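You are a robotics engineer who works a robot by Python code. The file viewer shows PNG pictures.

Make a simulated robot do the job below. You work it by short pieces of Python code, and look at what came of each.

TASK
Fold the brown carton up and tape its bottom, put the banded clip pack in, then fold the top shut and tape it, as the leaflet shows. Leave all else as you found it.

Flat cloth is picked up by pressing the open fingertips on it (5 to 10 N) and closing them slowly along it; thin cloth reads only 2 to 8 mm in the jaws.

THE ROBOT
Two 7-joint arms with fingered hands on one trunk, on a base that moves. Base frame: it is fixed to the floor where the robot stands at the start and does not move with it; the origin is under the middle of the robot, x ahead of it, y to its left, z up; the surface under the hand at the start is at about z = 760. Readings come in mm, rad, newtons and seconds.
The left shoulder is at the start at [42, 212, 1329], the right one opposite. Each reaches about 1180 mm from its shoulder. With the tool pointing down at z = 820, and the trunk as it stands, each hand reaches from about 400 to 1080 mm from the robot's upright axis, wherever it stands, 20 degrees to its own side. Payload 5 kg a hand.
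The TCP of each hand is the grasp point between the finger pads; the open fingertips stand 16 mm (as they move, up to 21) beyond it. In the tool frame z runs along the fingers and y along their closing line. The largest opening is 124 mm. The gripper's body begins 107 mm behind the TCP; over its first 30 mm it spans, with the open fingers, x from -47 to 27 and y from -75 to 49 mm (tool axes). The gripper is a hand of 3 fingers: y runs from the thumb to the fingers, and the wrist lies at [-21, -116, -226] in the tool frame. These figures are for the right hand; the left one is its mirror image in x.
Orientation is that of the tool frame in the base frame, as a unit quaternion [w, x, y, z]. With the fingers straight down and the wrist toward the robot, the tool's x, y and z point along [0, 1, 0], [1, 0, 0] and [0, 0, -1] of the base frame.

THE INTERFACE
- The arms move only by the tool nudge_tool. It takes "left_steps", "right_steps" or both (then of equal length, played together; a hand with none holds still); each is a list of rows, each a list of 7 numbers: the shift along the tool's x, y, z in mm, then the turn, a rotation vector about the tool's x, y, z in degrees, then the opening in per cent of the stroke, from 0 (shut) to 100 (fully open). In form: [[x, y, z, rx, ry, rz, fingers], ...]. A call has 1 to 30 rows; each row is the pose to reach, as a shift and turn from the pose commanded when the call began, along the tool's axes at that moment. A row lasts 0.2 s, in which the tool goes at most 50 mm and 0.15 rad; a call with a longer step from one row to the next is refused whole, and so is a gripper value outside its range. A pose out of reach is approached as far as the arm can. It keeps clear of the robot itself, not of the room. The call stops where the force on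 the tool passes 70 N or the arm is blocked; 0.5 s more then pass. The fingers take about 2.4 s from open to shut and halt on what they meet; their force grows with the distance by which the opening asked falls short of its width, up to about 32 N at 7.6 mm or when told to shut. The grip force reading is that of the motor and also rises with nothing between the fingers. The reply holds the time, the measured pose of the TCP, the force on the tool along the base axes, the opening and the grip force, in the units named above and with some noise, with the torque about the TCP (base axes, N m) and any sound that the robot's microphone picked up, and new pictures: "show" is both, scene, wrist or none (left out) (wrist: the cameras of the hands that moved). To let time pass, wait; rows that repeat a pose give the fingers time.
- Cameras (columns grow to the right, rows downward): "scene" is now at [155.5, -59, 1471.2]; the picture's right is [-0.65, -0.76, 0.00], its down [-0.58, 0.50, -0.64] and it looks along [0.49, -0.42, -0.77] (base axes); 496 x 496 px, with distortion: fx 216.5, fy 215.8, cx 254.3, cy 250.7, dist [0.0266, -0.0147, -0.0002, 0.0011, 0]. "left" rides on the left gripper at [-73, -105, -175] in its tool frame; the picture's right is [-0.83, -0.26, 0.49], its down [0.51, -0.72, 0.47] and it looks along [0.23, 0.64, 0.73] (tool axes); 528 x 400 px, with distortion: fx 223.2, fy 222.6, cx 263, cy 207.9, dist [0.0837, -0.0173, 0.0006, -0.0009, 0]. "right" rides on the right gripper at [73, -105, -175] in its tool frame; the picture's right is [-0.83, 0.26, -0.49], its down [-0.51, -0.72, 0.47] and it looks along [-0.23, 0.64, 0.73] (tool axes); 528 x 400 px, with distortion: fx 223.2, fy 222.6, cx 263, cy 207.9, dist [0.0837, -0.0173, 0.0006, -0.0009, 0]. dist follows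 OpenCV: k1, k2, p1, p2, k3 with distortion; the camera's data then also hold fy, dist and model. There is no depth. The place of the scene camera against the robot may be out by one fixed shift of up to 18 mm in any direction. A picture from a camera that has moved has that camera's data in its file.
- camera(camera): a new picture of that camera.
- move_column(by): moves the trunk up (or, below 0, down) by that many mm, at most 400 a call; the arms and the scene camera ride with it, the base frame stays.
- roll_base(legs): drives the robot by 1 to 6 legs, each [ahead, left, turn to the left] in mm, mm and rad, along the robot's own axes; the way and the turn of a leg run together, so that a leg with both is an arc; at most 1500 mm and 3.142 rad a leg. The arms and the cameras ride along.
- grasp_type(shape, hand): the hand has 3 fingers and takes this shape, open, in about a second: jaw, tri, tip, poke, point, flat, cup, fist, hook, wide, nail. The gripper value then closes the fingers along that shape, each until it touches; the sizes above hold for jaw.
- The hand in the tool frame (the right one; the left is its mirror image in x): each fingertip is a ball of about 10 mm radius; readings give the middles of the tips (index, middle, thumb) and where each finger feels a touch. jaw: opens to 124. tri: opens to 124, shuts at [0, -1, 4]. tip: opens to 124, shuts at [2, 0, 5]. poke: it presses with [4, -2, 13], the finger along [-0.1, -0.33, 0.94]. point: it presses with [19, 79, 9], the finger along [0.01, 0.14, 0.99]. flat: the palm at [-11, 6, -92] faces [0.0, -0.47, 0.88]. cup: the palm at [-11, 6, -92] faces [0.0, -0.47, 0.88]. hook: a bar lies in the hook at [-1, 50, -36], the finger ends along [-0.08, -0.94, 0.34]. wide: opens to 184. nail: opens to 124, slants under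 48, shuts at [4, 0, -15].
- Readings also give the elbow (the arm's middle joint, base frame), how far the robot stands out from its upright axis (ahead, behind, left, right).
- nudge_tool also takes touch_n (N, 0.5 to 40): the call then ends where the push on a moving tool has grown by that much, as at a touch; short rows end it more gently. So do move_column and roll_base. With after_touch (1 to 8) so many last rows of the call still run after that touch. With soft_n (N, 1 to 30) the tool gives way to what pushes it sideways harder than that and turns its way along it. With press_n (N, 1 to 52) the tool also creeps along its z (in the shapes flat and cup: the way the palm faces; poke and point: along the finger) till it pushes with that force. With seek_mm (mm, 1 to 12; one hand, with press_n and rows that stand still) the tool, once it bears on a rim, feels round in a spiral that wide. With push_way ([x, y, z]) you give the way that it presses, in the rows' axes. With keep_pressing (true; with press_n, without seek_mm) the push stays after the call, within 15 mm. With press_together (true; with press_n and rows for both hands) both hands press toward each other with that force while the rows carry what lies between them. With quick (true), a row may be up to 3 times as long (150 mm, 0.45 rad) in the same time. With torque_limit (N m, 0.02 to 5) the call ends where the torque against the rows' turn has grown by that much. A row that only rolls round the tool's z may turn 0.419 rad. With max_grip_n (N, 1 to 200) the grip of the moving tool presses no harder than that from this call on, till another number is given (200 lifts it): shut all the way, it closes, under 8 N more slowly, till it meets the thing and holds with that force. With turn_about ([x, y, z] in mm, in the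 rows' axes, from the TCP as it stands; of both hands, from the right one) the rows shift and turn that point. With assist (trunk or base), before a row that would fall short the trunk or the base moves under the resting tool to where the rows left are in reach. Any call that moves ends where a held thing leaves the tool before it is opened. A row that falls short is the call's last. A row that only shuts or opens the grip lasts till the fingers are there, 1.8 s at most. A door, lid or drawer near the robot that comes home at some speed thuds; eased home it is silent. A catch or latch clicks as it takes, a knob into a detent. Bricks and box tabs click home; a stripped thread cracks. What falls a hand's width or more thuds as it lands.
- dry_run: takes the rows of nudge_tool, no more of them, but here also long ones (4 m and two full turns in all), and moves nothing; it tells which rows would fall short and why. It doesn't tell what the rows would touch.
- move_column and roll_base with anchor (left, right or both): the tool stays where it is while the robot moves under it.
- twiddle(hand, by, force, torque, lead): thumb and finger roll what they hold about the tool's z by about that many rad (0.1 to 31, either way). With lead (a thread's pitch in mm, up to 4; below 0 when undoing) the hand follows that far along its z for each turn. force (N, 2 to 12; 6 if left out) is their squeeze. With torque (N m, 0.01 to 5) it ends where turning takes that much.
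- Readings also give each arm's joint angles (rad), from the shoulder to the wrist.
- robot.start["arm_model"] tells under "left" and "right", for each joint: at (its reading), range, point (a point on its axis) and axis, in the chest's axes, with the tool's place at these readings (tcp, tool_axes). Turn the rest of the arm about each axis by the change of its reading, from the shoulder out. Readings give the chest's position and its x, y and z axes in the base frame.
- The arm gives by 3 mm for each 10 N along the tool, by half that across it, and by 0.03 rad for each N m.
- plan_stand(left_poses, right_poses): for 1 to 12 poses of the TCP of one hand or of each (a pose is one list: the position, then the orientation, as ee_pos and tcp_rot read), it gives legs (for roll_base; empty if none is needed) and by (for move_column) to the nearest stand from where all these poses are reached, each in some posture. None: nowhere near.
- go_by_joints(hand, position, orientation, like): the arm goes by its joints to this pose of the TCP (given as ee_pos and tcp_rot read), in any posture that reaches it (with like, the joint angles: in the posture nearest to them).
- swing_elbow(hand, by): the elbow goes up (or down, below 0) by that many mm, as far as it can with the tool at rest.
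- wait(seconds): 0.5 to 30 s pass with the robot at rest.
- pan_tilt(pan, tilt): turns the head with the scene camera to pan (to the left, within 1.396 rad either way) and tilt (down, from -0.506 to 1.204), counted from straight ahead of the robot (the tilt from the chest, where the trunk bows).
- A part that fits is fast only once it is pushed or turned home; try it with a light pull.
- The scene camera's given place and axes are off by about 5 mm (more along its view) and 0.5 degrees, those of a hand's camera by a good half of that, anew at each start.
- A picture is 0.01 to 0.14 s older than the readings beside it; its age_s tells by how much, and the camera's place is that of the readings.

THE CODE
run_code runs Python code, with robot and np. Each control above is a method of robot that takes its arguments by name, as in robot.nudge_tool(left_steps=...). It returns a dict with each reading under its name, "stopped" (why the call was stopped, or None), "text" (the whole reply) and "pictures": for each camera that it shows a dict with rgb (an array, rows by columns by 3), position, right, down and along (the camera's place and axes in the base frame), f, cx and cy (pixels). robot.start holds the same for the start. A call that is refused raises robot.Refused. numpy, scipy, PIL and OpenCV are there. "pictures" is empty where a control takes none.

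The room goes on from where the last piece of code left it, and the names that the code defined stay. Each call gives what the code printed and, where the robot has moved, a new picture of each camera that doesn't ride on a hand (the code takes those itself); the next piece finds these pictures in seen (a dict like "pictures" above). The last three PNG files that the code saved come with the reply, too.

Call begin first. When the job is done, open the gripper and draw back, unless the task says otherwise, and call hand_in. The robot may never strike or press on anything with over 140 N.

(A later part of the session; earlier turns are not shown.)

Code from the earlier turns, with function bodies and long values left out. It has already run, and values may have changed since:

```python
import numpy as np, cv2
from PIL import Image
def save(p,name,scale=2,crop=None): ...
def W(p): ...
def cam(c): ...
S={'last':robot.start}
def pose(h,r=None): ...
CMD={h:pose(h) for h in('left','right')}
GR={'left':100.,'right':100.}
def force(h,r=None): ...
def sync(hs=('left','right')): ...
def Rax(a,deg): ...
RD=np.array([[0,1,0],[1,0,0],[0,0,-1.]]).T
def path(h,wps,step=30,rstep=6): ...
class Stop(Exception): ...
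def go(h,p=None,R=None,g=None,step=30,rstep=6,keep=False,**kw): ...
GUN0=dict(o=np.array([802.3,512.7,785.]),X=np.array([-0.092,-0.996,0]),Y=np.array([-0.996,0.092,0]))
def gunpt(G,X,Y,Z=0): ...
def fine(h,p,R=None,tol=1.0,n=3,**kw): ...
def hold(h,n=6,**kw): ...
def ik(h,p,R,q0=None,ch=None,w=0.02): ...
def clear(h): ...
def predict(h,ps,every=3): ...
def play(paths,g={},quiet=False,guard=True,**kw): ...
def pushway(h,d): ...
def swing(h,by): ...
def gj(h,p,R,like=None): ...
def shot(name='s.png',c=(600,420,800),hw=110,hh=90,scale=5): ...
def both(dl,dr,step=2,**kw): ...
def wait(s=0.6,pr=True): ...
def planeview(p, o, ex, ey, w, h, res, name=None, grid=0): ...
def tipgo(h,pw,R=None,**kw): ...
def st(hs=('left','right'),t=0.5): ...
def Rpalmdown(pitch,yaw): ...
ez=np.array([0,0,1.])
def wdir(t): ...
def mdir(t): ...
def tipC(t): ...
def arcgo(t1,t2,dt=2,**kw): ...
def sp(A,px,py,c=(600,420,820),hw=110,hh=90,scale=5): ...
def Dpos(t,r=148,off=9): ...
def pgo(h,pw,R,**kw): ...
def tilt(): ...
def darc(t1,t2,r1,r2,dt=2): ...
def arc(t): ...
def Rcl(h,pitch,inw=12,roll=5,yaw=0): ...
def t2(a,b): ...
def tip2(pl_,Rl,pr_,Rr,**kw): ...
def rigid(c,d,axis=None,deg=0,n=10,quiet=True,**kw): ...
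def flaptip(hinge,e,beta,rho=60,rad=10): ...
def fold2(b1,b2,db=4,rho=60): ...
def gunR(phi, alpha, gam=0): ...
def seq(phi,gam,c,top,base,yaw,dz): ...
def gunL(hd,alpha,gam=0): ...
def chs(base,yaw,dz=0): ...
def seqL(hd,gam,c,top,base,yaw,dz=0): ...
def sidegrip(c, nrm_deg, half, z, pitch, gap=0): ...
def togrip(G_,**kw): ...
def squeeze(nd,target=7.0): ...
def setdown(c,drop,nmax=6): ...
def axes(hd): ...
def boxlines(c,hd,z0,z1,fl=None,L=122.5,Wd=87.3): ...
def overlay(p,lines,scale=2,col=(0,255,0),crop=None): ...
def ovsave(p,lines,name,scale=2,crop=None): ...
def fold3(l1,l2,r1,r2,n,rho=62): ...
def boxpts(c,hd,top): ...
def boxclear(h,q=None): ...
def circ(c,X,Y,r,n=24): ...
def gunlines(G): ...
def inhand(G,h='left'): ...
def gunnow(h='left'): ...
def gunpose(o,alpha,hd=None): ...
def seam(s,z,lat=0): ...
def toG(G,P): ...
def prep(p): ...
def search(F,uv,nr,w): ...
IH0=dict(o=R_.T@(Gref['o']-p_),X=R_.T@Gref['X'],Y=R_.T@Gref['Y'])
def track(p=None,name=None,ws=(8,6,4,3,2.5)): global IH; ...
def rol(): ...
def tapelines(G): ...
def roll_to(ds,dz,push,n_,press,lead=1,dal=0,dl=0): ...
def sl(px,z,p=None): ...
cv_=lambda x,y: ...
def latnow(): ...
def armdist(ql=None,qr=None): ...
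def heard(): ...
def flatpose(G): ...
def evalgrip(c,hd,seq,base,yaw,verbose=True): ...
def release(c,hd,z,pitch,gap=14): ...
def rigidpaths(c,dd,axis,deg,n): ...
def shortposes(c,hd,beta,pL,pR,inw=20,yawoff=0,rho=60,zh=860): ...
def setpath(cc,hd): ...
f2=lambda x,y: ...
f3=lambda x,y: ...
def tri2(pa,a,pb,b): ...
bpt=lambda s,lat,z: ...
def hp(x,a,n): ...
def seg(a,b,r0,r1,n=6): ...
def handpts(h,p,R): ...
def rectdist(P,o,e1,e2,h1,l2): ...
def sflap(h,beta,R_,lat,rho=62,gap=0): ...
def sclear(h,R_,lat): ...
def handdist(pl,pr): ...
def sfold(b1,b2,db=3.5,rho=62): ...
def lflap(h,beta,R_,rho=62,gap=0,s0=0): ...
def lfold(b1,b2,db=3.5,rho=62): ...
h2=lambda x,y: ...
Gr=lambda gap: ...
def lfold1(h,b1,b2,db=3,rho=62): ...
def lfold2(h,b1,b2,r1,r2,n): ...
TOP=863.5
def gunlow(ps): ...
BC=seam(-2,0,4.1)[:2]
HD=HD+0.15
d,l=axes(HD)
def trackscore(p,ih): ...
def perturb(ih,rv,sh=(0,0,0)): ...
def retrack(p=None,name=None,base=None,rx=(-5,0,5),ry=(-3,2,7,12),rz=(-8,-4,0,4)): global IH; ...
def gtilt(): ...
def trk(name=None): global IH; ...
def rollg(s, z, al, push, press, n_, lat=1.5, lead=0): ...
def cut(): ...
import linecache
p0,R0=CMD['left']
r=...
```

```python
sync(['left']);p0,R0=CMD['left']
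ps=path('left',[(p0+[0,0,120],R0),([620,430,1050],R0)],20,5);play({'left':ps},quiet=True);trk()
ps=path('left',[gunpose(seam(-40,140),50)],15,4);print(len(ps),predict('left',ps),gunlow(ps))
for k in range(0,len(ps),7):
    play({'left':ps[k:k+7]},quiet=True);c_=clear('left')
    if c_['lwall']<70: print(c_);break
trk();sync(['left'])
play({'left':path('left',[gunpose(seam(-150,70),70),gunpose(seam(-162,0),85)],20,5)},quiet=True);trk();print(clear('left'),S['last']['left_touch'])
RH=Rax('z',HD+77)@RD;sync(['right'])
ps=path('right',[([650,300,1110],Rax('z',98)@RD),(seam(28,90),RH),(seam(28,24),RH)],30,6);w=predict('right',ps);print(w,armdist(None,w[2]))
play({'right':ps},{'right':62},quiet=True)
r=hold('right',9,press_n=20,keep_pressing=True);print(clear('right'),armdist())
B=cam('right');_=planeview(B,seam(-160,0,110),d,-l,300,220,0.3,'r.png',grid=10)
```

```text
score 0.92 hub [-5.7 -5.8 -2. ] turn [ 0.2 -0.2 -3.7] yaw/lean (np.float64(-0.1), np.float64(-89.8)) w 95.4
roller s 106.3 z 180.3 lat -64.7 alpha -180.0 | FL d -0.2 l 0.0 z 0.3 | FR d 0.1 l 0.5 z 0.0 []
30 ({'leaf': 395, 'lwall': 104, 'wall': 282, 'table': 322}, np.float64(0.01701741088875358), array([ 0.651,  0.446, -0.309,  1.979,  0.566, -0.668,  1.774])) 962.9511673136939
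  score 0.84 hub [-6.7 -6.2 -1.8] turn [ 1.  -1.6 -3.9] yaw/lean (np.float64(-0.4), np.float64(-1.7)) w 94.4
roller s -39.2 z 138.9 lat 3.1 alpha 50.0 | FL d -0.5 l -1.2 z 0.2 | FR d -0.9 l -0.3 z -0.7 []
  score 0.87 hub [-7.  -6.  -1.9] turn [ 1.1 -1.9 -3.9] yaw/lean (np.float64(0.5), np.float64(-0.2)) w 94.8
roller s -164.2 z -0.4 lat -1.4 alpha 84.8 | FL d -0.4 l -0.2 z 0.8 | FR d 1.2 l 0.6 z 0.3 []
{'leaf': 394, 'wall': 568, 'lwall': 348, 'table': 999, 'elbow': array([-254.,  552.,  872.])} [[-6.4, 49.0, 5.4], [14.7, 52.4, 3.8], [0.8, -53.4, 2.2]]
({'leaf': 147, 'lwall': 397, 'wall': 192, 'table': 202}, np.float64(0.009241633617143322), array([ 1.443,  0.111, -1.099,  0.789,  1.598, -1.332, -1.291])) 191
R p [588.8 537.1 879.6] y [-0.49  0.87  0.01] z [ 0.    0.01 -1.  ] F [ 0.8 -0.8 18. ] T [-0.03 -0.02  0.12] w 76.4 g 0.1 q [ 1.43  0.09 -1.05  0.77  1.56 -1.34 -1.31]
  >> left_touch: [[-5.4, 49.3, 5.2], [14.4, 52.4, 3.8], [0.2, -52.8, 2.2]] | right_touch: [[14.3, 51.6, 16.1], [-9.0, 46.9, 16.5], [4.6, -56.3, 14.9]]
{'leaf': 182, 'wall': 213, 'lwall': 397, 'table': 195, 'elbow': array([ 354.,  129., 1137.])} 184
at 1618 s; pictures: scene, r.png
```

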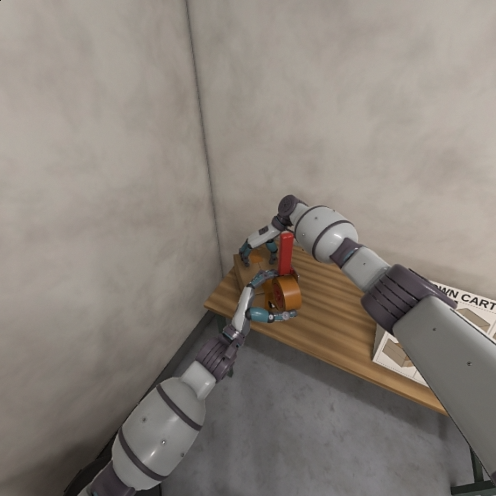

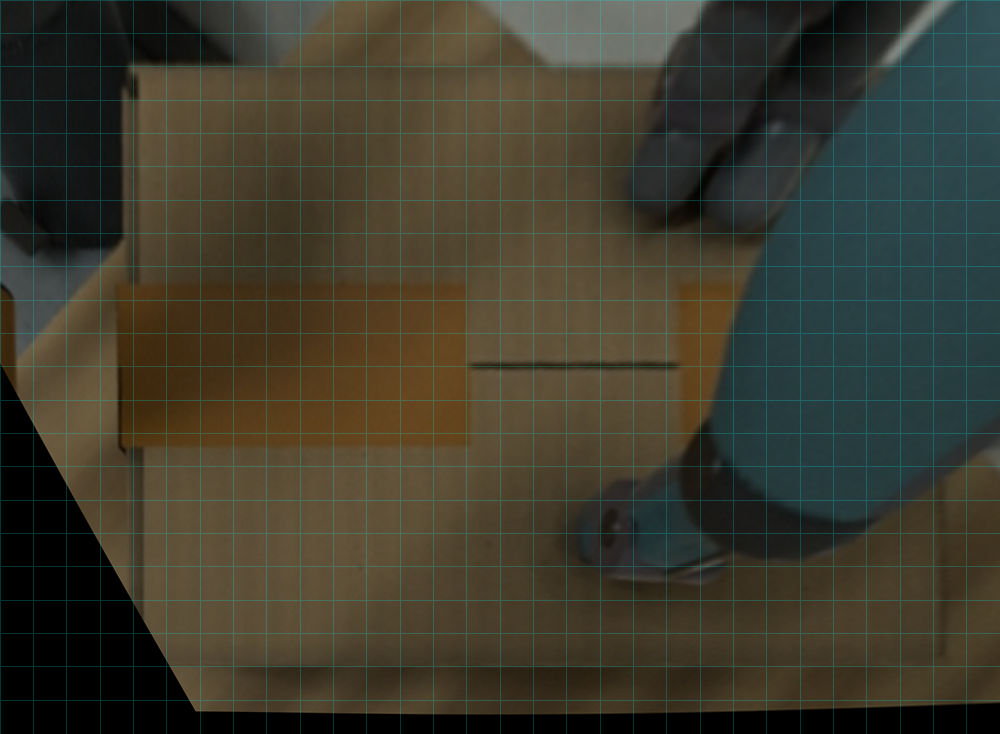

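```python
def rz(): return gunnow()['o'][2]-TOP
def rs(): return (gunnow()['o']-np.r_[BC,TOP])@axes(HD)[0]
def chk():
    if any('snap' in e for e in heard()): raise Stop('snap')
    trk()
    if max(abs(x) for x in gtilt())>3.5: raise Stop('tilt')
sync(['left'])
go('left',*gunpose(seam(-152,-50,2),85),step=15,quiet=True);trk()
fine('left',*gunpose(seam(-145,-50,2),85))
go('left',*gunpose(seam(-126,-50,2),85),step=2,touch_n=2.5,quiet=True);wait(0.5,False);rol()
rollg(0,20,85,(1,0),5,8,lat=2,lead=4);chk()
rollg(0,-7-rz(),85,(1,0),5,9,lat=2);chk()
rollg(1.5,9,85,(1,-0.3),4,3,lat=2)
rollg(5,5,85,(1,-1),3,3,lat=2)
rollg(8,2.5,85,(0.3,-1),4,4,lat=2);chk()
rollg(10,0,85,(0,-1),5,4,lat=2,lead=1)
rollg(-72-rs(),0,85,(0,-1),5,8,lat=2);chk()
B=cam('right');save(B,'r.png',2)
```

```text
score 0.86 hub [-7.  -5.8 -2. ] turn [ 1.1 -2.  -4. ] yaw/lean (np.float64(-0.2), np.float64(-0.2)) w 94.6
roller s -148.9 z -48.9 lat 3.4 alpha 85.2 | FL d -0.4 l -1.0 z 0.2 | FR d -0.1 l -0.0 z 18.5 []
L p [414.  386.  934.3] y [0.67 0.62 0.41] z [ 0.66 -0.75  0.03] F [-0.4  0.  -3.6] T [-0.    0.07 -0.03] w 94.6 g 31.9 q [ 0.2   0.33 -0.4   1.85 -0.03  0.23  1.56]
  >> left_touch: [[-5.9, 49.5, 4.9], [14.8, 52.2, 3.4], [1.0, -52.8, 1.3]] | right_touch: [[13.7, 51.0, 15.1], [-10.0, 46.0, 16.6], [5.1, -55.0, 16.5]]
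roller s -128.9 z -52.3 lat 0.8 alpha 84.0 | FL d -3.6 l 0.1 z -0.5 | FR d 1.3 l -1.5 z 20.1 []
roller s -128.9 z -34.9 lat 1.5 alpha 84.4 | FL d -7.5 l -0.2 z 0.3 | FR d 0.5 l -1.7 z 20.0 ['heard: rip, snap, rip']
Traceback (most recent call last):
  File "code200", line 11, in <module>
    rollg(0,20,85,(1,0),5,8,lat=2,lead=4);chk()
                                          ~~~^^
  File "code200", line 4, in chk
    if any('snap' in e for e in heard()): raise Stop('snap')
                                          ^^^^^^^^^^^^^^^^^^
Stop: snap
at 1628 s; pictures: scene
```

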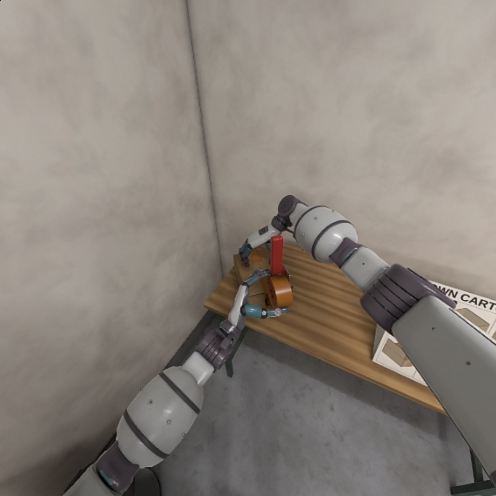

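```python
p=trk('l0.png');save(np.clip((p['rgb']/255.)**0.7*255,0,255).astype(np.uint8),'l.png',6,crop=(90,250,260,380))
A=shot('s.png',c=(490,440,840),hw=45,hh=45,scale=9)
```

```text
score 0.79 hub [-7.1 -4.6 -2. ] turn [ 0.1 -0.7 -4.9] yaw/lean (np.float64(-1.2), np.float64(1.3)) w 94.0
roller s -132.0 z -35.7 lat -1.9 alpha 83.4 | FL d -7.5 l -0.2 z 0.3 | FR d 0.5 l -1.7 z 20.0 ['heard: rip, snap, rip']
at 1628 s; pictures: l0.png, l.png, s.png
```

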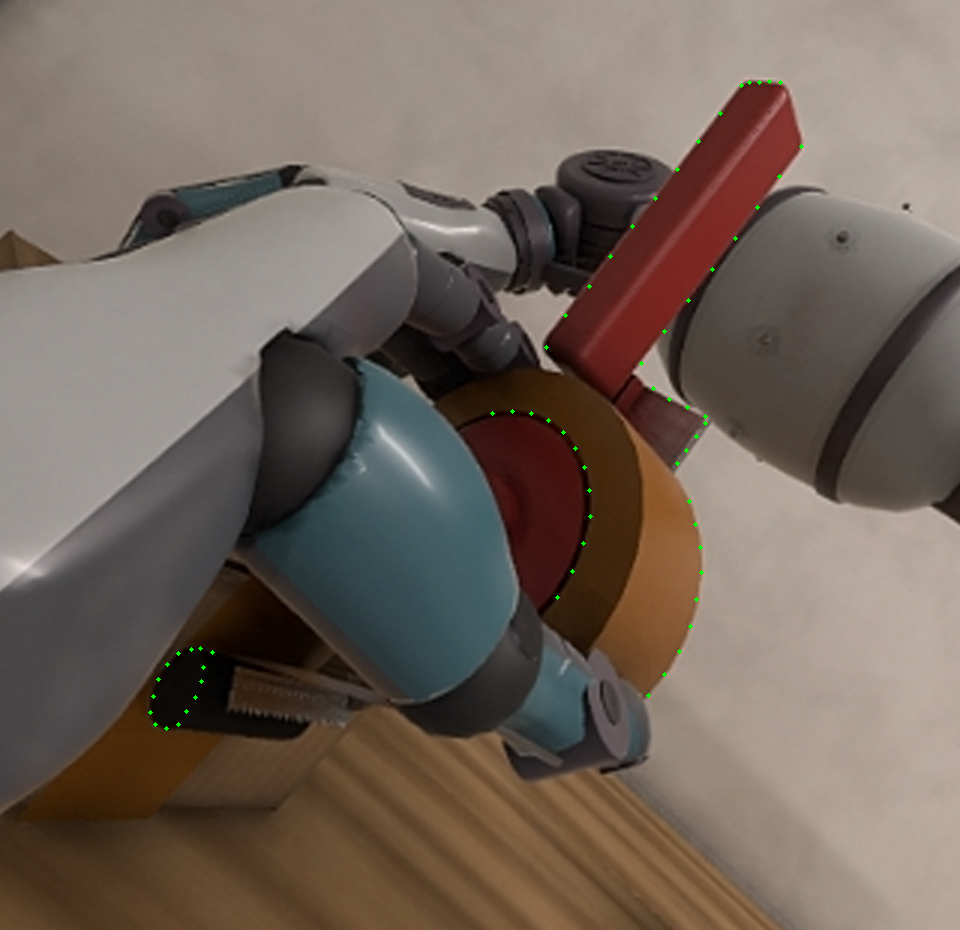

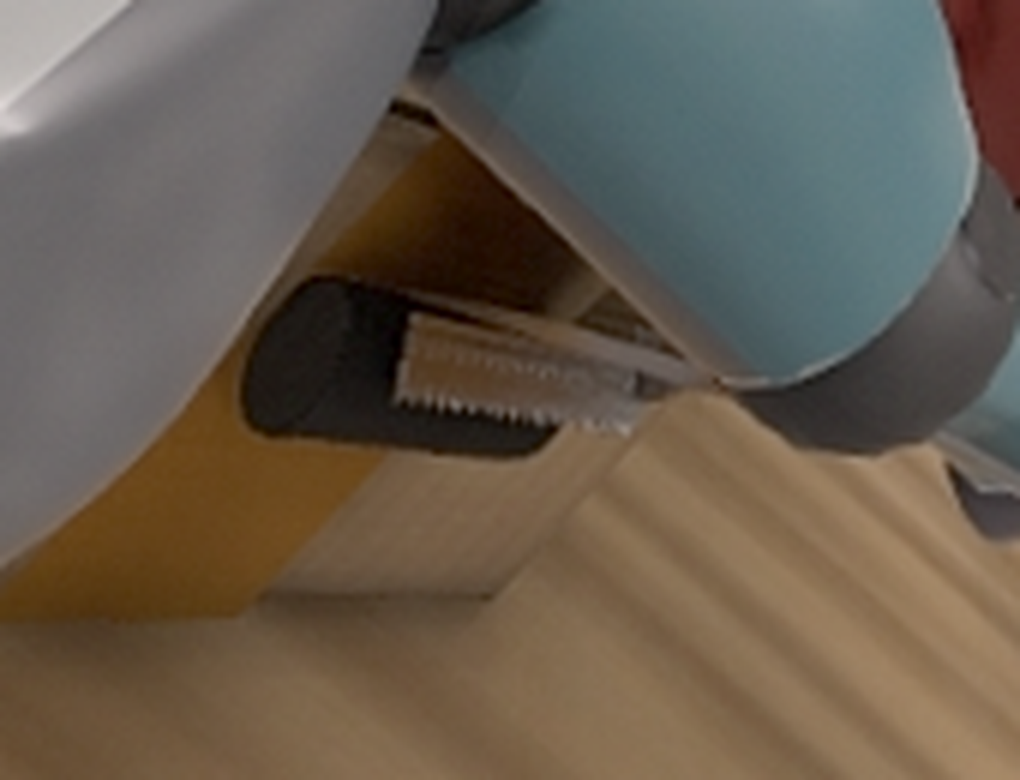

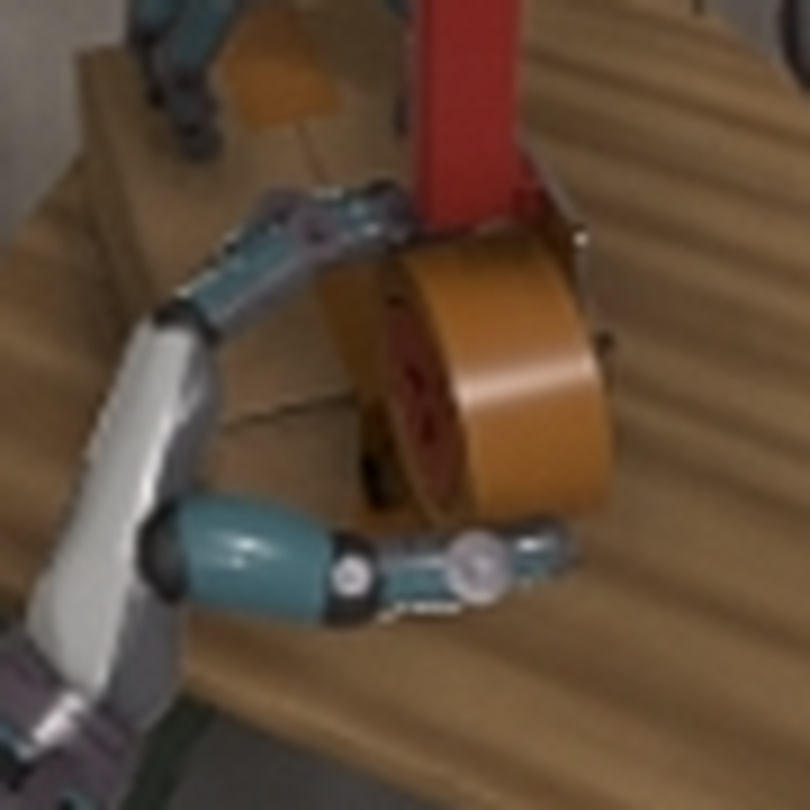

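```python
rollg(0,-7-rz(),85,(1,0),4,9,lat=2);chk()
rollg(1.5,9,85,(1,-0.3),4,3,lat=2);print(heard())
rollg(5,5,85,(1,-1),3,3,lat=2)
rollg(8,2.5,85,(0.3,-1),4,4,lat=2);chk()
rollg(10,0,85,(0,-1),5,4,lat=2,lead=1)
rollg(-74-rs(),0,85,(0,-1),5,8,lat=2);chk()
B=cam('right');save(B,'r.png',2)
```

```text
roller s -134.0 z -6.2 lat 3.1 alpha 85.3 | FL d -6.0 l -0.6 z 0.1 | FR d 0.9 l -1.5 z 19.6 ['heard: rip']
  score 0.86 hub [-7.3 -5.4 -1.7] turn [ 0.3 -0.8 -4.8] yaw/lean (np.float64(0.3), np.float64(-0.2)) w 94.0
roller s -133.0 z -6.3 lat 3.1 alpha 85.4 | FL d -6.0 l -0.6 z 0.1 | FR d 0.9 l -1.5 z 19.6 ['heard: rip']
roller s -129.1 z 5.1 lat 1.9 alpha 85.6 | FL d -3.7 l -0.1 z 4.7 | FR d 1.2 l -2.3 z 19.4 ['heard: rip']
['heard: rip']
roller s -123.0 z 12.4 lat 2.5 alpha 85.5 | FL d -0.5 l -0.8 z 2.1 | FR d 0.5 l -2.0 z 20.7 []
roller s -113.8 z 13.4 lat 2.1 alpha 85.4 | FL d 0.8 l 0.3 z 2.6 | FR d -0.7 l -1.5 z 19.9 []
  score 0.86 hub [-7.5 -6.1 -1.9] turn [ 0.6 -1.8 -3.7] yaw/lean (np.float64(0.2), np.float64(-1.1)) w 94.5
roller s -111.0 z 14.3 lat 4.5 alpha 86.5 | FL d 0.8 l 0.3 z 2.6 | FR d -0.7 l -1.5 z 19.9 []
roller s -100.5 z 14.1 lat 2.0 alpha 85.3 | FL d -0.8 l 0.5 z 6.9 | FR d 1.6 l -2.3 z 19.6 []
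roller s -75.4 z 12.9 lat 2.5 alpha 84.8 | FL d 0.9 l 0.1 z 5.2 | FR d 1.1 l -0.9 z 19.8 ['heard: rip, rip']
  score 0.85 hub [-6.9 -5.8 -1.9] turn [ 0.7 -1.9 -4.6] yaw/lean (np.float64(0.0), np.float64(-0.2)) w 95.4
roller s -77.4 z 12.7 lat 2.8 alpha 83.9 | FL d 0.9 l 0.1 z 5.2 | FR d 1.1 l -0.9 z 19.8 ['heard: rip, rip']
at 1638 s; pictures: scene, r.png
```

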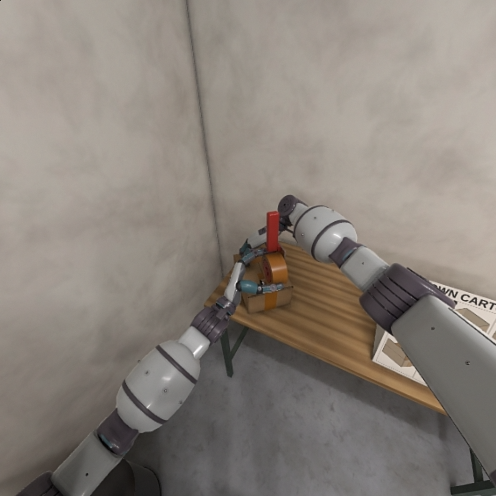

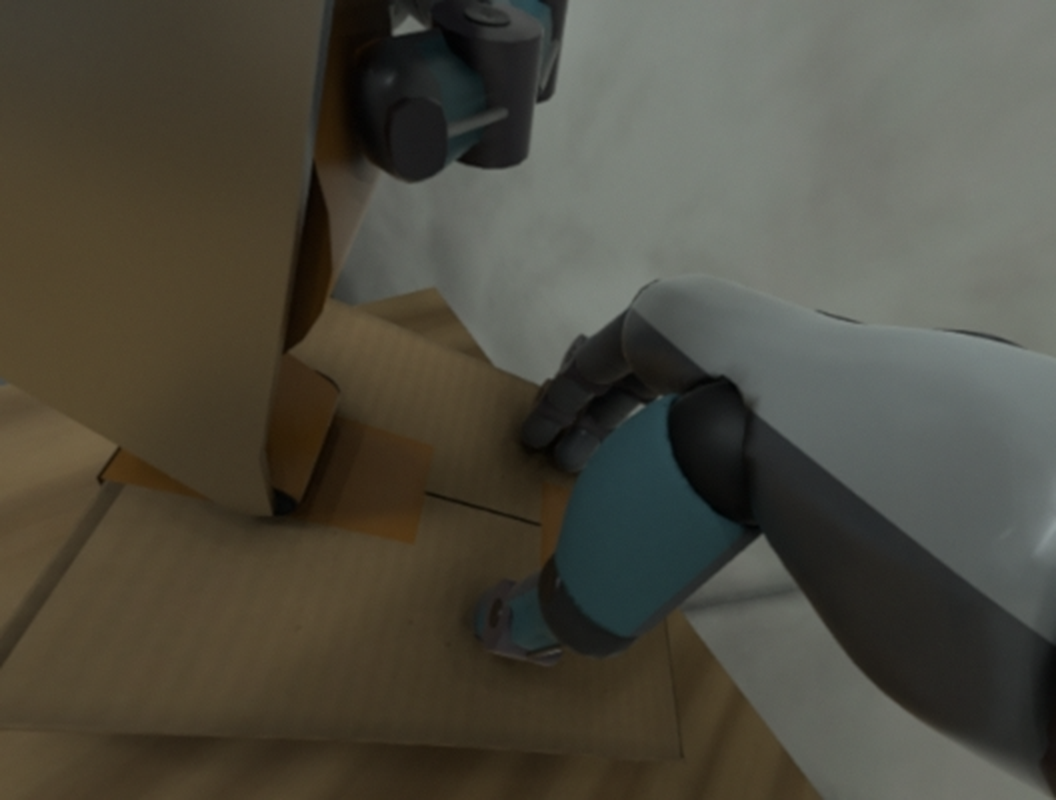

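```python
sync();hold('left',2,press_n=5,push_way=pushway('left',-ez),keep_pressing=True,quiet=True)
sync(['right']);p0,R0=CMD['right']
try: go('right',p0+12*ez+2*d,step=4,quiet=True)
except Stop as e: pass
sync(['right'])
play({'right':path('right',[(p0+35*ez+12*d,R0),(seam(20,75,-190),Rax('z',HD+62)@RD)],20,5)},quiet=True);chk()
for s1,al in((-48,77),(-20,68),(8,59),(36,50),(64,42),(94,34)):
    rollg(s1-rs(),0,al,(0,-1),6,8,lat=2,lead=1);chk()
B=cam('right');save(B,'r.png',3,crop=(0,0,330,270))
A=cam('scene');_=planeview(A,seam(-160,0,110),d,-l,320,220,0.4,'s.png',grid=20)
```

```text
R p [592.6 536.3 884.4] y [-0.49  0.87  0.  ] z [-0.  0. -1.] F [-0.1 -0.3  0.1] T [0.   0.04 0.02] w 76.9 g 0.1 q [ 1.43  0.09 -1.05  0.76  1.55 -1.35 -1.31]
  >> left_touch: [[-5.9, 49.3, 5.5], [14.6, 51.9, 4.1], [-0.9, -51.8, 3.5]] | stopped in row 4 (right hand): the held thing left the tool; the commanded pose is now the measured one
  score 0.85 hub [-7.1 -6.4 -1.6] turn [ 0.9 -2.1 -4.4] yaw/lean (np.float64(0.4), np.float64(-0.3)) w 95.4
roller s -73.4 z 13.3 lat 1.6 alpha 84.1 | FL d -0.5 l -0.0 z 5.5 | FR d -0.1 l 0.8 z 0.0 []
roller s -50.3 z 12.5 lat 2.1 alpha 76.8 | FL d -0.9 l 0.7 z 10.3 | FR d -0.5 l -0.4 z 0.5 ['heard: rip']
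  score 0.85 hub [-6.4 -5.8 -1.7] turn [ 0.8 -2.1 -4.9] yaw/lean (np.float64(-0.1), np.float64(0.2)) w 95.4
roller s -51.7 z 13.0 lat 2.1 alpha 76.3 | FL d -0.9 l 0.7 z 10.3 | FR d -0.5 l -0.4 z 0.5 ['heard: rip']
roller s -18.1 z 13.4 lat 1.9 alpha 68.1 | FL d -0.6 l -0.2 z 9.4 | FR d -0.5 l 0.4 z -0.1 ['heard: rip']
  score 0.8 hub [-6.3 -5.8 -1.5] turn [ 0.8 -1.7 -5.7] yaw/lean (np.float64(0.1), np.float64(0.2)) w 95.5
roller s -19.8 z 13.2 lat 0.9 alpha 67.2 | FL d -0.6 l -0.2 z 9.4 | FR d -0.5 l 0.4 z -0.1 ['heard: rip']
roller s 5.8 z 13.5 lat 1.7 alpha 58.6 | FL d -1.5 l -0.5 z 9.0 | FR d -0.1 l -0.8 z -0.6 ['heard: rip, rip']
  score 0.85 hub [-6.6 -6.4 -1.3] turn [ 0.8 -1.7 -5. ] yaw/lean (np.float64(-0.0), np.float64(-0.1)) w 95.9
roller s 7.8 z 13.1 lat 1.6 alpha 59.4 | FL d -1.5 l -0.5 z 9.0 | FR d -0.1 l -0.8 z -0.6 ['heard: rip, rip']
roller s 35.5 z 12.0 lat 3.1 alpha 49.8 | FL d -0.6 l -0.1 z 6.5 | FR d 0.6 l -0.0 z 0.9 ['heard: rip']
  score 0.83 hub [-6.7 -6.3 -1.4] turn [ 1.  -1.8 -5.4] yaw/lean (np.float64(-0.1), np.float64(0.2)) w 95.6
roller s 34.6 z 12.0 lat 3.5 alpha 49.4 | FL d -0.6 l -0.1 z 6.5 | FR d 0.6 l -0.0 z 0.9 ['heard: rip']
roller s 64.3 z 12.5 lat 2.0 alpha 41.8 | FL d 0.3 l 0.3 z 6.2 | FR d -0.4 l 0.3 z 0.0 ['heard: rip, rip']
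  score 0.83 hub [-7.  -6.6 -1. ] turn [ 1.1 -1.5 -5.1] yaw/lean (np.float64(0.4), np.float64(-0.1)) w 95.6
roller s 64.9 z 12.0 lat 1.2 alpha 42.1 | FL d 0.3 l 0.3 z 6.2 | FR d -0.4 l 0.3 z 0.0 ['heard: rip, rip']
roller s 94.1 z 11.5 lat 2.3 alpha 33.9 | FL d -0.0 l 0.1 z 6.6 | FR d -0.4 l 1.0 z 0.5 ['heard: rip']
  score 0.86 hub [-7.2 -6.6 -1.3] turn [ 0.8 -1.8 -5.1] yaw/lean (np.float64(-0.5), np.float64(-0.1)) w 95.6
roller s 93.9 z 11.4 lat 2.9 alpha 33.9 | FL d -0.0 l 0.1 z 6.6 | FR d -0.4 l 1.0 z 0.5 ['heard: rip']
at 1656 s; pictures: scene, r.png, s.png
```

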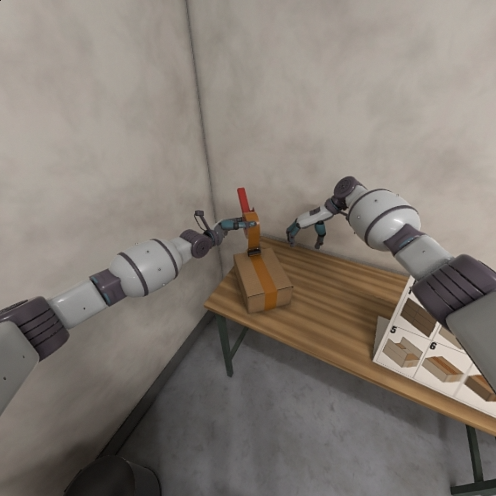

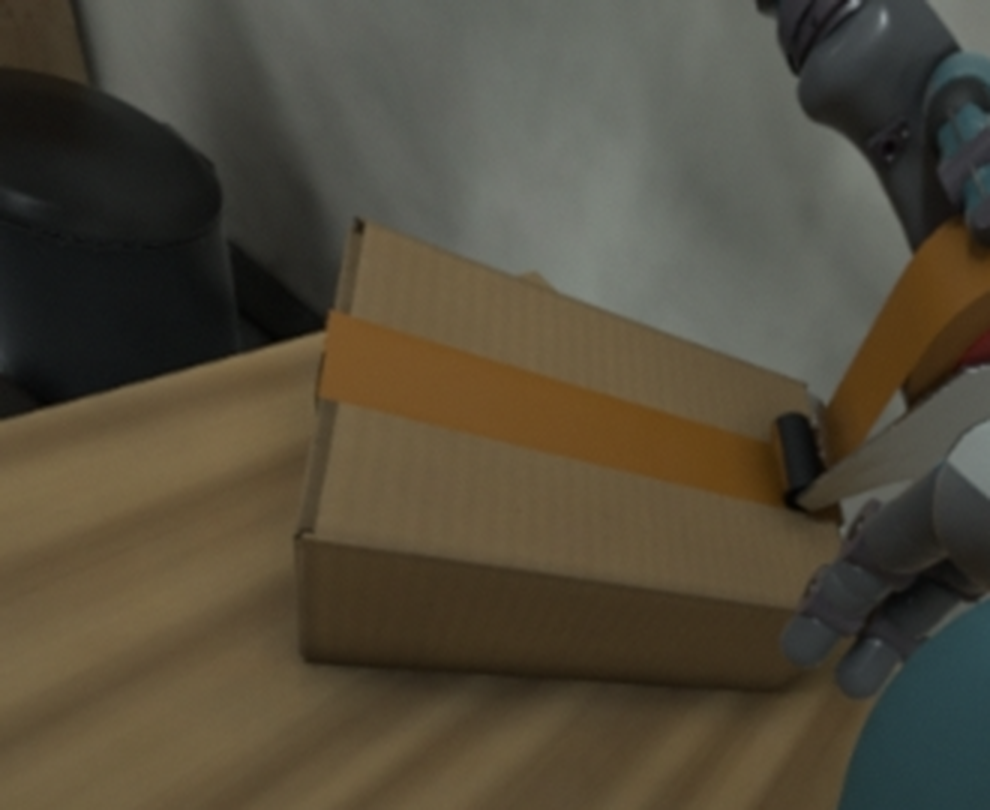

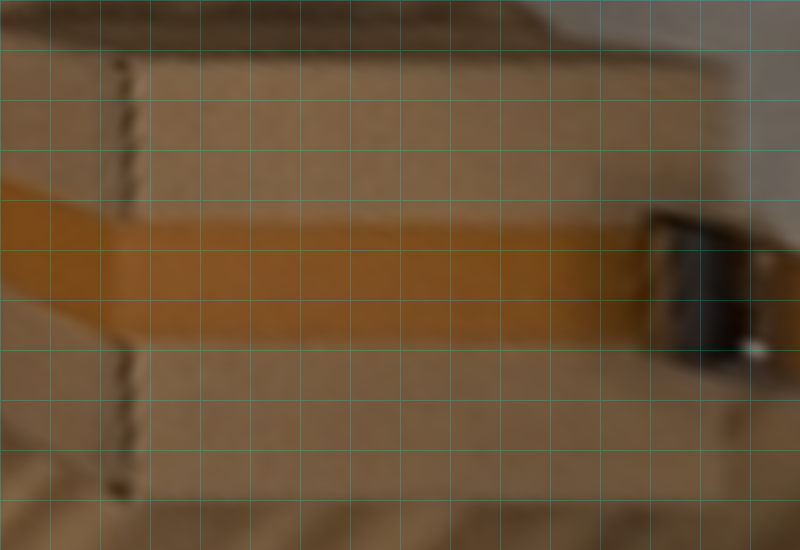

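```python
sync();hold('left',2,press_n=5,push_way=pushway('left',-ez),keep_pressing=True,quiet=True)
RH=Rax('z',HD+75)@RD;sync(['right'])
play({'right':path('right',[(seam(-45,60,-80),RH),(seam(-45,45,0),RH),(seam(-45,24,0),RH)],20,5)},{'right':62},quiet=True)
hold('right',8,press_n=18,keep_pressing=True,quiet=True);chk()
rollg(117-rs(),0,31,(0,-1),6,7,lead=1,lat=2);chk()
rollg(9,-3,31,(-0.35,-1),4,3,lat=2);print(heard())
rollg(4,-6,31,(-1,-1),4,3,lat=2);chk()
rollg(-1,-5,30,(-1,0),4,4,lat=2);chk()
rollg(0,-20,30,(-1,0),4,8,lat=2);chk()
rollg(0,-48-rz(),30,(-1,0),4,8,lat=2);trk()
```

```text
score 0.86 hub [-7.3 -6.7 -1.2] turn [ 0.8 -1.8 -5.1] yaw/lean (np.float64(-0.6), np.float64(-0.2)) w 95.5
roller s 92.5 z 12.7 lat 3.2 alpha 34.2 | FL d -0.5 l -0.5 z 3.8 | FR d -2.0 l -2.4 z 16.3 []
roller s 118.0 z 12.2 lat 2.4 alpha 30.7 | FL d 0.6 l 0.3 z 3.9 | FR d -1.7 l -2.1 z 20.1 ['heard: rip']
  score 0.86 hub [-7.1 -6.7 -1.2] turn [ 1.  -1.8 -5.6] yaw/lean (np.float64(0.3), np.float64(0.1)) w 95.0
roller s 117.1 z 12.9 lat 2.7 alpha 30.1 | FL d 0.6 l 0.3 z 3.9 | FR d -1.7 l -2.1 z 20.1 ['heard: rip']
roller s 127.1 z 10.3 lat 1.6 alpha 31.3 | FL d 4.4 l -0.5 z 5.6 | FR d -2.2 l -2.3 z 20.3 []
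[]
roller s 134.5 z 2.2 lat 0.6 alpha 31.4 | FL d 1.2 l -0.0 z 0.1 | FR d -1.4 l -1.5 z 18.7 []
  score 0.76 hub [-8.5 -8.3 -1.6] turn [ 1.1 -3.3 -2.5] yaw/lean (np.float64(-0.9), np.float64(-1.3)) w 96.0
roller s 140.4 z -2.8 lat 3.7 alpha 34.6 | FL d 1.2 l -0.0 z 0.1 | FR d -1.4 l -1.5 z 18.7 []
roller s 139.5 z -8.3 lat 3.9 alpha 31.0 | FL d 7.4 l 0.1 z -0.1 | FR d -2.4 l -0.6 z 18.3 ['heard: rip']
  score 0.8 hub [-7.5 -8.3 -1.2] turn [ 1.1 -2.9 -3.2] yaw/lean (np.float64(0.3), np.float64(0.2)) w 97.0
roller s 139.1 z -7.0 lat 3.0 alpha 30.4 | FL d 7.4 l 0.1 z -0.1 | FR d -2.4 l -0.6 z 18.3 ['heard: rip']
roller s 141.6 z -26.3 lat 2.1 alpha 30.1 | FL d 6.6 l -0.5 z 0.1 | FR d -3.8 l -0.8 z 20.0 ['heard: rip']
  score 0.83 hub [-6.1 -8.1 -1. ] turn [ 1.  -2.6 -5.1] yaw/lean (np.float64(0.0), np.float64(0.3)) w 95.8
roller s 139.1 z -23.2 lat 1.4 alpha 28.1 | FL d 6.6 l -0.5 z 0.1 | FR d -3.8 l -0.8 z 20.0 ['heard: rip']
roller s 140.0 z -47.9 lat -0.1 alpha 29.6 | FL d 3.7 l 0.0 z -0.1 | FR d -2.5 l -0.9 z 17.8 ['heard: rip']
  score 0.84 hub [-6.7 -7.9 -1.2] turn [ 0.9 -2.5 -5.3] yaw/lean (np.float64(0.3), np.float64(-0.0)) w 95.8
roller s 139.1 z -47.9 lat -0.2 alpha 29.4 | FL d 3.7 l 0.0 z -0.1 | FR d -2.5 l -0.9 z 17.8 ['heard: rip']
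at 1672 s; pictures: scene
```

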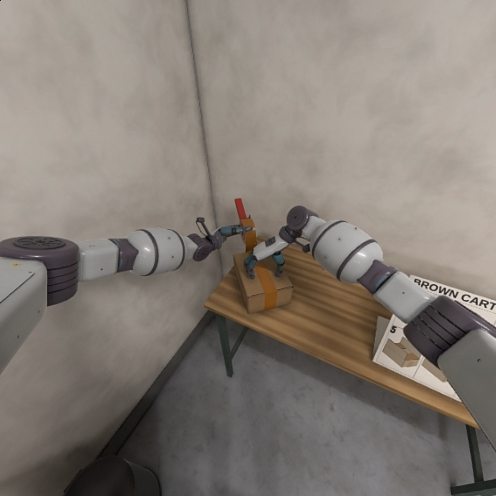

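```python
print(clear('left'))
ok=cut();print('cut',ok);trk();print(clear('left'))
if ok:
    sync(['left'])
    play({'left':path('left',[gunpose(seam(168,-45),47)],6,3)},quiet=True);rol()
    play({'left':path('left',[gunpose(seam(205,-22),44)],12,3)},quiet=True)
    p=trk();print(clear('left'))
    save(np.clip((p['rgb']/255.)**0.6*255,0,255).astype(np.uint8),'l.png',4,crop=(40,180,330,400))
```

```text
{'leaf': 626, 'wall': 267, 'lwall': 121, 'table': 124, 'elbow': array([  90.,  779., 1180.])}
roller s 142.8 z -47.2 lat 2.2 alpha 37.3 | FL d 0.6 l 0.1 z -0.4 | FR d -3.8 l -0.2 z 17.9 []
roller s 139.6 z -46.6 lat 1.7 alpha 43.9 | FL d 0.6 l 1.7 z 1.4 | FR d -2.3 l 0.8 z 16.5 []
roller s 138.4 z -47.7 lat 2.6 alpha 44.3 | FL d 2.5 l 0.1 z -0.2 | FR d -1.8 l 0.3 z 18.4 []
roller s 138.9 z -48.3 lat 1.4 alpha 47.0 | FL d 3.6 l 0.6 z 1.0 | FR d -2.6 l -0.5 z 17.4 ['heard: snap']
cut True
  score 0.73 hub [-8.  -8.1 -0.8] turn [ 0.9 -2.6 -4.6] yaw/lean (np.float64(-0.2), np.float64(-0.0)) w 97.3
roller s 139.6 z -49.8 lat 1.0 alpha 47.7 | FL d 3.6 l 0.6 z 1.0 | FR d -2.6 l -0.5 z 17.4 ['heard: snap']
{'leaf': 599, 'wall': 294, 'lwall': 119, 'table': 132, 'elbow': array([  40.,  781., 1115.])}
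roller s 164.8 z -44.7 lat -1.0 alpha 46.3 | FL d 0.1 l -0.6 z 0.1 | FR d -1.1 l -0.4 z 17.3 []
  score 0.79 hub [-8.4 -7.6 -1.1] turn [ 0.8 -2.7 -5. ] yaw/lean (np.float64(-0.3), np.float64(0.1)) w 96.1
roller s 199.5 z -21.4 lat -0.8 alpha 43.1 | FL d -0.2 l -0.1 z 1.0 | FR d -0.6 l 0.3 z 17.0 []
{'leaf': 644, 'wall': 239, 'lwall': 128, 'table': 158, 'elbow': array([ 102.,  765., 1172.])}
at 1681 s; pictures: scene, l.png
```

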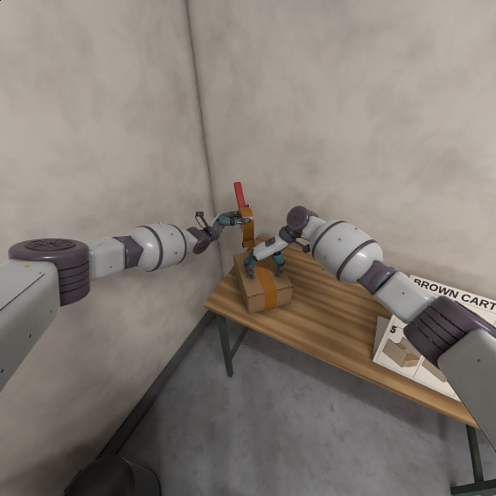

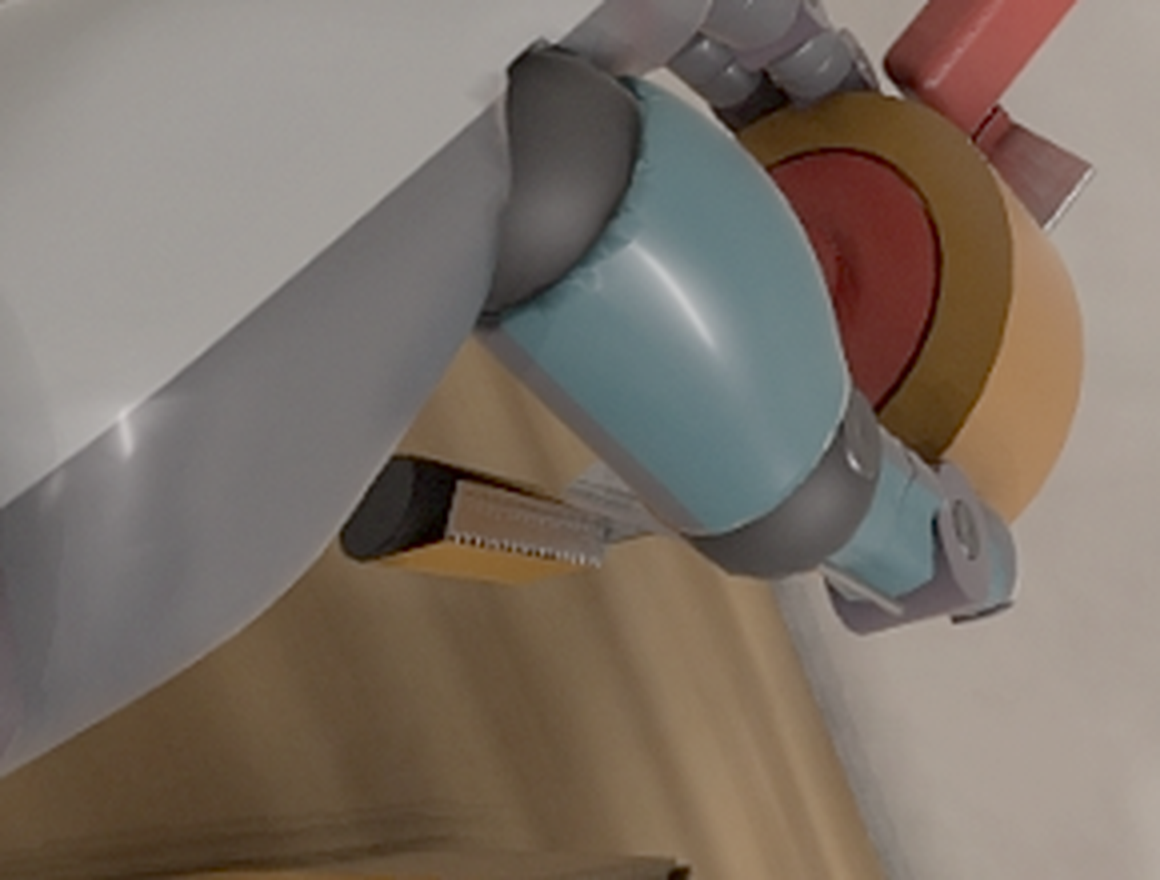

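```python
sync();p0,R0=CMD['right']
try: go('right',p0+15*ez,step=5,quiet=True)
except Stop as e: pass
sync(['right'])
play({'right':path('right',[(p0+70*ez,R0),(seam(-40,220,-230),Rax('z',85)@RD),([480,-60,1220],Rax('z',45)@RD)],30,6)},{'right':100},quiet=True)
sync(['left'])
play({'left':path('left',[gunpose(seam(170,120),45)],25,5)},quiet=True);print(clear('left'))
A=shot('s.png',c=(570,520,860),hw=60,hh=60,scale=7)
pG,RG=flatpose(GUN0);print(pG)
th=pG+RG@[0,-83,-10];print('thumb',(th-np.r_[BC,0])@d,(th-np.r_[BC,0])@l)
ps=path('left',[([620,500,1100],None),([640,430,1050],RG)],15,4);print(len(ps),predict('left',ps),gunlow(ps))
for k in range(0,len(ps),8):
    play({'left':ps[k:k+8]},quiet=True);c_=clear('left')
    if c_['lwall']<70: print(c_);break
trk();print(clear('left'));q,e,ea=ik('left',pG,RG);print(e,q.round(2),boxclear('left',q))
```

```text
{'leaf': 632, 'wall': 270, 'lwall': 119, 'table': 281, 'elbow': array([  26.,  781., 1100.])}
[721.975 404.565 792.832]
thumb 19.944024978842442 -105.46776791853537
44 ({'leaf': 375, 'lwall': 105, 'wall': 248, 'table': 250}, np.float64(0.04553624508797627), array([ 1.641,  0.466, -1.309,  1.349,  1.422, -1.023, -0.068])) 936.73434394363
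  score 0.88 hub [-8.6 -6.8 -0.7] turn [ 0.8 -2.7 -5.6] yaw/lean (np.float64(-0.2), np.float64(-89.8)) w 95.1
roller s 125.1 z 181.5 lat -83.6 alpha 179.7 | FL d 0.9 l -0.1 z 0.6 | FR d -0.4 l -0.1 z 0.0 []
{'leaf': 377, 'wall': 250, 'lwall': 167, 'table': 367, 'elbow': array([ 169.,  733., 1281.])}
0.04793663145592928 [ 1.47  0.11 -1.44  0.64  1.65 -0.73 -0.57] 44
at 1707 s; pictures: scene, s.png
```

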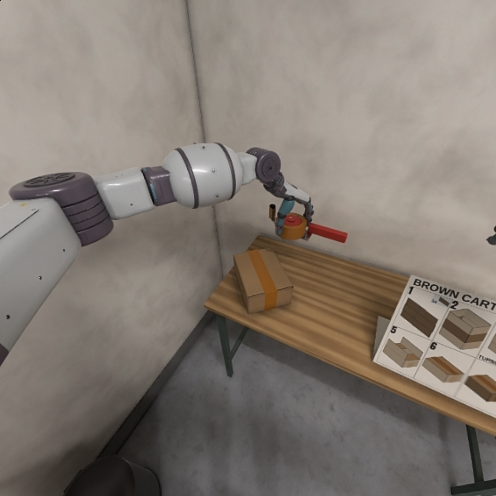

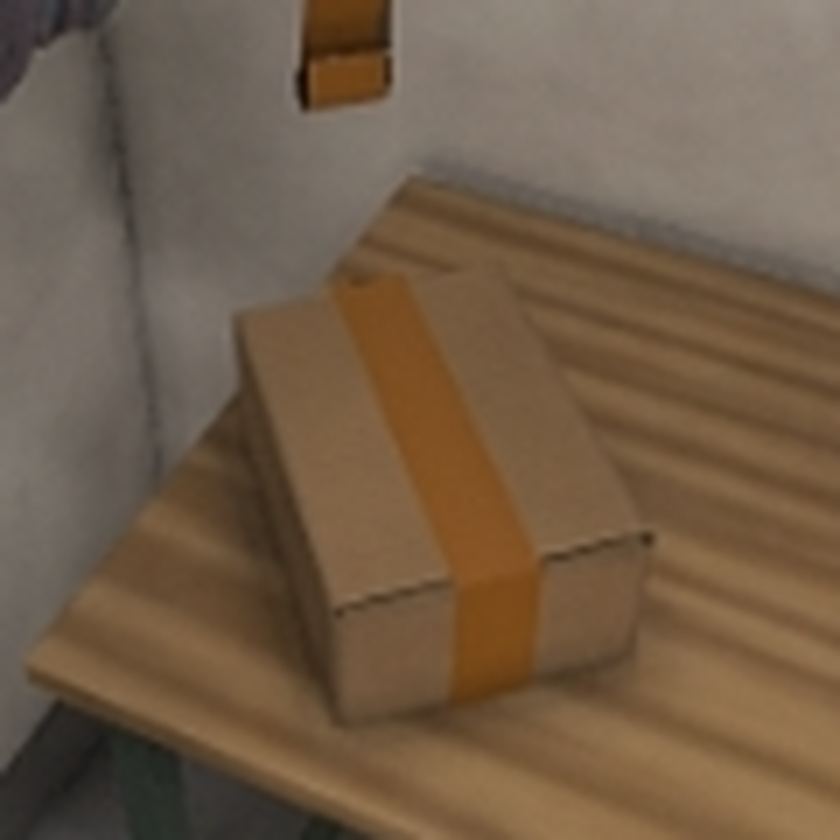

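```python
pG,RG=flatpose(GUN0)
go('left',pG+[0,0,140],RG,quiet=True);trk();pG,RG=flatpose(GUN0)
go('left',pG+[0,0,22],RG,step=12,touch_n=5,quiet=True);print(S['last']['stopped'],pose('left')[0],clear('left'),boxclear('left'))
trk();pG,RG=flatpose(GUN0)
fine('left',pG+[0,0,15],RG)
go('left',pG+[0,0,-4],RG,step=3,touch_n=5);wait(0.5,False)
if force('left')[2]<-0.5:
    sync(['left']);go('left',CMD['left'][0]+[0,0,-1.5],step=1,quiet=True);wait(0.5,False)
print(force('left'),gunpt(gunnow(),103.6,61.7))
sync(['left'])
try: play({'left':[CMD['left']]*10},{'left':list(np.linspace(50,69,7))+[69]*3})
except Stop as e: print(e)
r=wait(0.5,False);print(r['left_width'],r.get('left_touch'),force('left'))
A=shot('s.png',c=(680,450,800),hw=60,hh=60,scale=7)
```

```text
score 0.86 hub [-9.1 -7.2 -0.7] turn [ 0.7 -2.8 -5.1] yaw/lean (np.float64(-0.3), np.float64(-89.6)) w 95.1
roller s 167.8 z 61.0 lat -163.2 alpha 179.8 | FL d 0.2 l -1.1 z 0.6 | FR d 0.6 l -0.0 z -0.3 []
None [724.806 408.436 813.9  ] {'leaf': 336, 'wall': 165, 'lwall': 319, 'table': 130, 'elbow': array([ 225.,  581., 1157.])} 58
  score 0.85 hub [-8.8 -6.8 -0.6] turn [ 1.  -2.6 -5.6] yaw/lean (np.float64(0.2), np.float64(-89.6)) w 95.2
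roller s 174.1 z -57.6 lat -158.5 alpha 179.9 | FL d 0.1 l 0.0 z -0.1 | FR d -0.2 l -0.7 z -0.1 []
L p [722.7 403.1 809.2] y [ 0.81 -0.58  0.  ] z [-0.03 -0.04 -1.  ] F [ 1.1 -0.5 -3.9] T [-0.03  0.06 -0.03] w 95.2 g 32.0 q [ 1.49  0.12 -1.44  0.66  1.66 -0.75 -0.56]
  >> left_touch: [[-6.6, 48.2, 4.0], [15.4, 53.0, 4.2], [0.4, -52.9, 2.3]]
L p [722.  403.7 796.6] y [ 0.81 -0.58  0.01] z [-0.02 -0.04 -1.  ] F [ 0.1 -0.4 -1.6] T [ 0.02  0.04 -0.02] w 95.2 g 31.7 q [ 1.47  0.11 -1.43  0.63  1.66 -0.74 -0.59]
  >> left_touch: [[-7.1, 49.3, 3.3], [15.5, 53.4, 4.2], [0.4, -52.3, 2.4]] | stopped in row 7 (left hand): the force on the tool changed by as much as was asked; the commanded pose now lies on the row's line, as far along as the tool got
[ 0.306  0.562 -0.1  ] [730.92  414.715 788.203]
L p [722.2 403.7 796.6] y [ 0.81 -0.58  0.01] z [-0.02 -0.04 -1.  ] F [ 0.3 -0.2  0.5] T [-0.01 -0.    0.01] w 119.1 g 0.0 q [ 1.47  0.11 -1.42  0.63  1.65 -0.74 -0.59]
119.2 None [0.556 0.302 0.4  ]
at 1730 s; pictures: scene, s.png
```

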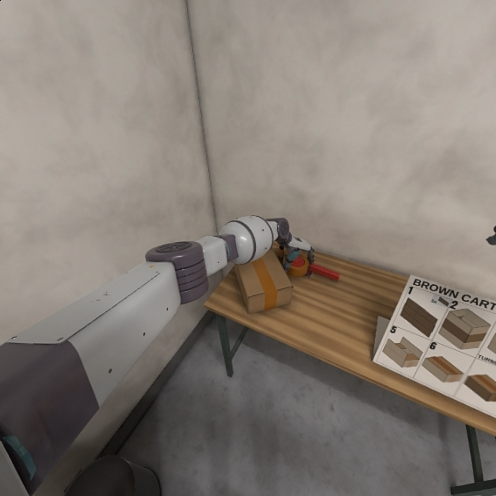

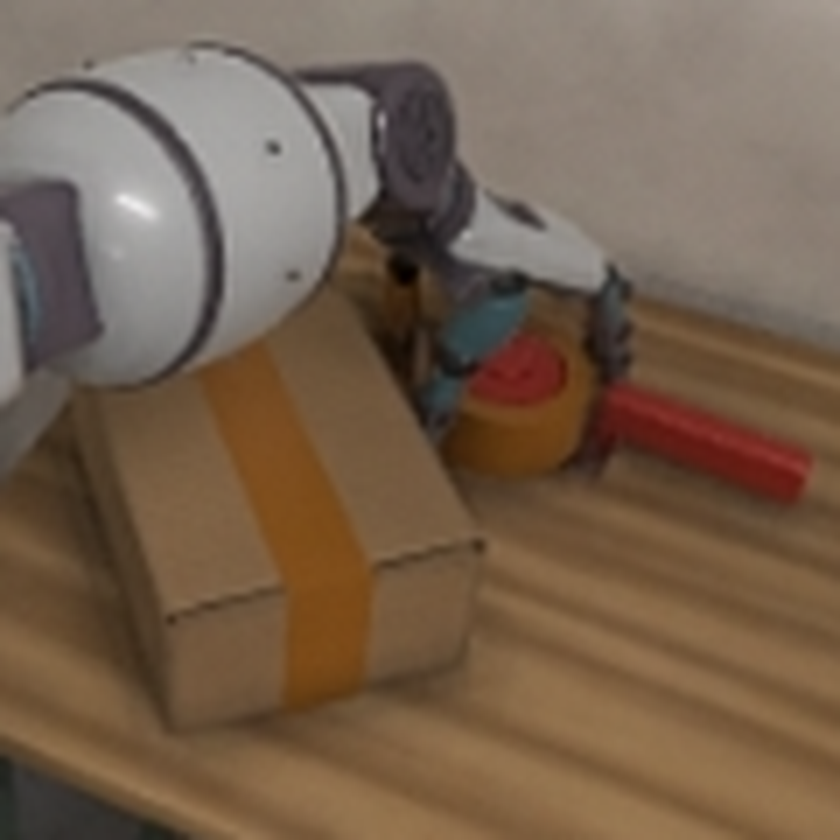

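```python
sync(['left']);p0,R0=CMD['left']
go('left',p0+[0,0,50],step=8,touch_n=3,quiet=True)
go('left',p0+[0,0,130],step=20,quiet=True)
go('left',[700,500,960],Rax('z',-30)@RD,quiet=True)
B=cam('left');im=overlay(B,gunlines(dict(o=GUN0['o']+[0,0,3],X=GUN0['X'],Y=GUN0['Y'])),2);Image.fromarray(im).save('l0.png')
pl=gunpose(seam(270,30),50)
ps=path('left',[([680,540,1040],None),(pl[0]+[0,0,40],pl[1]),pl],20,5);print(predict('left',ps),pl[0])
for k in range(0,len(ps),8):
    play({'left':ps[k:k+8]},quiet=True);c_=clear('left')
    if c_['lwall']<70: print(c_);break
B=cam('left');save(np.clip((B['rgb']/255.)**0.7*255,0,255).astype(np.uint8),'l.png',2);print(clear('left'),B['position'])
```

```text
({'leaf': 453, 'lwall': 94, 'wall': 199, 'table': 195}, np.float64(0.006980549451311539), array([ 1.22 ,  0.418, -0.68 ,  0.757,  2.379, -0.375,  0.092])) [ 777.397  719.577 1026.466]
{'leaf': 651, 'wall': 194, 'lwall': 112, 'table': 197, 'elbow': array([ 120.,  692., 1083.])} [ 591.945  788.222 1108.9  ]
at 1748 s; pictures: scene, l0.png, l.png
```

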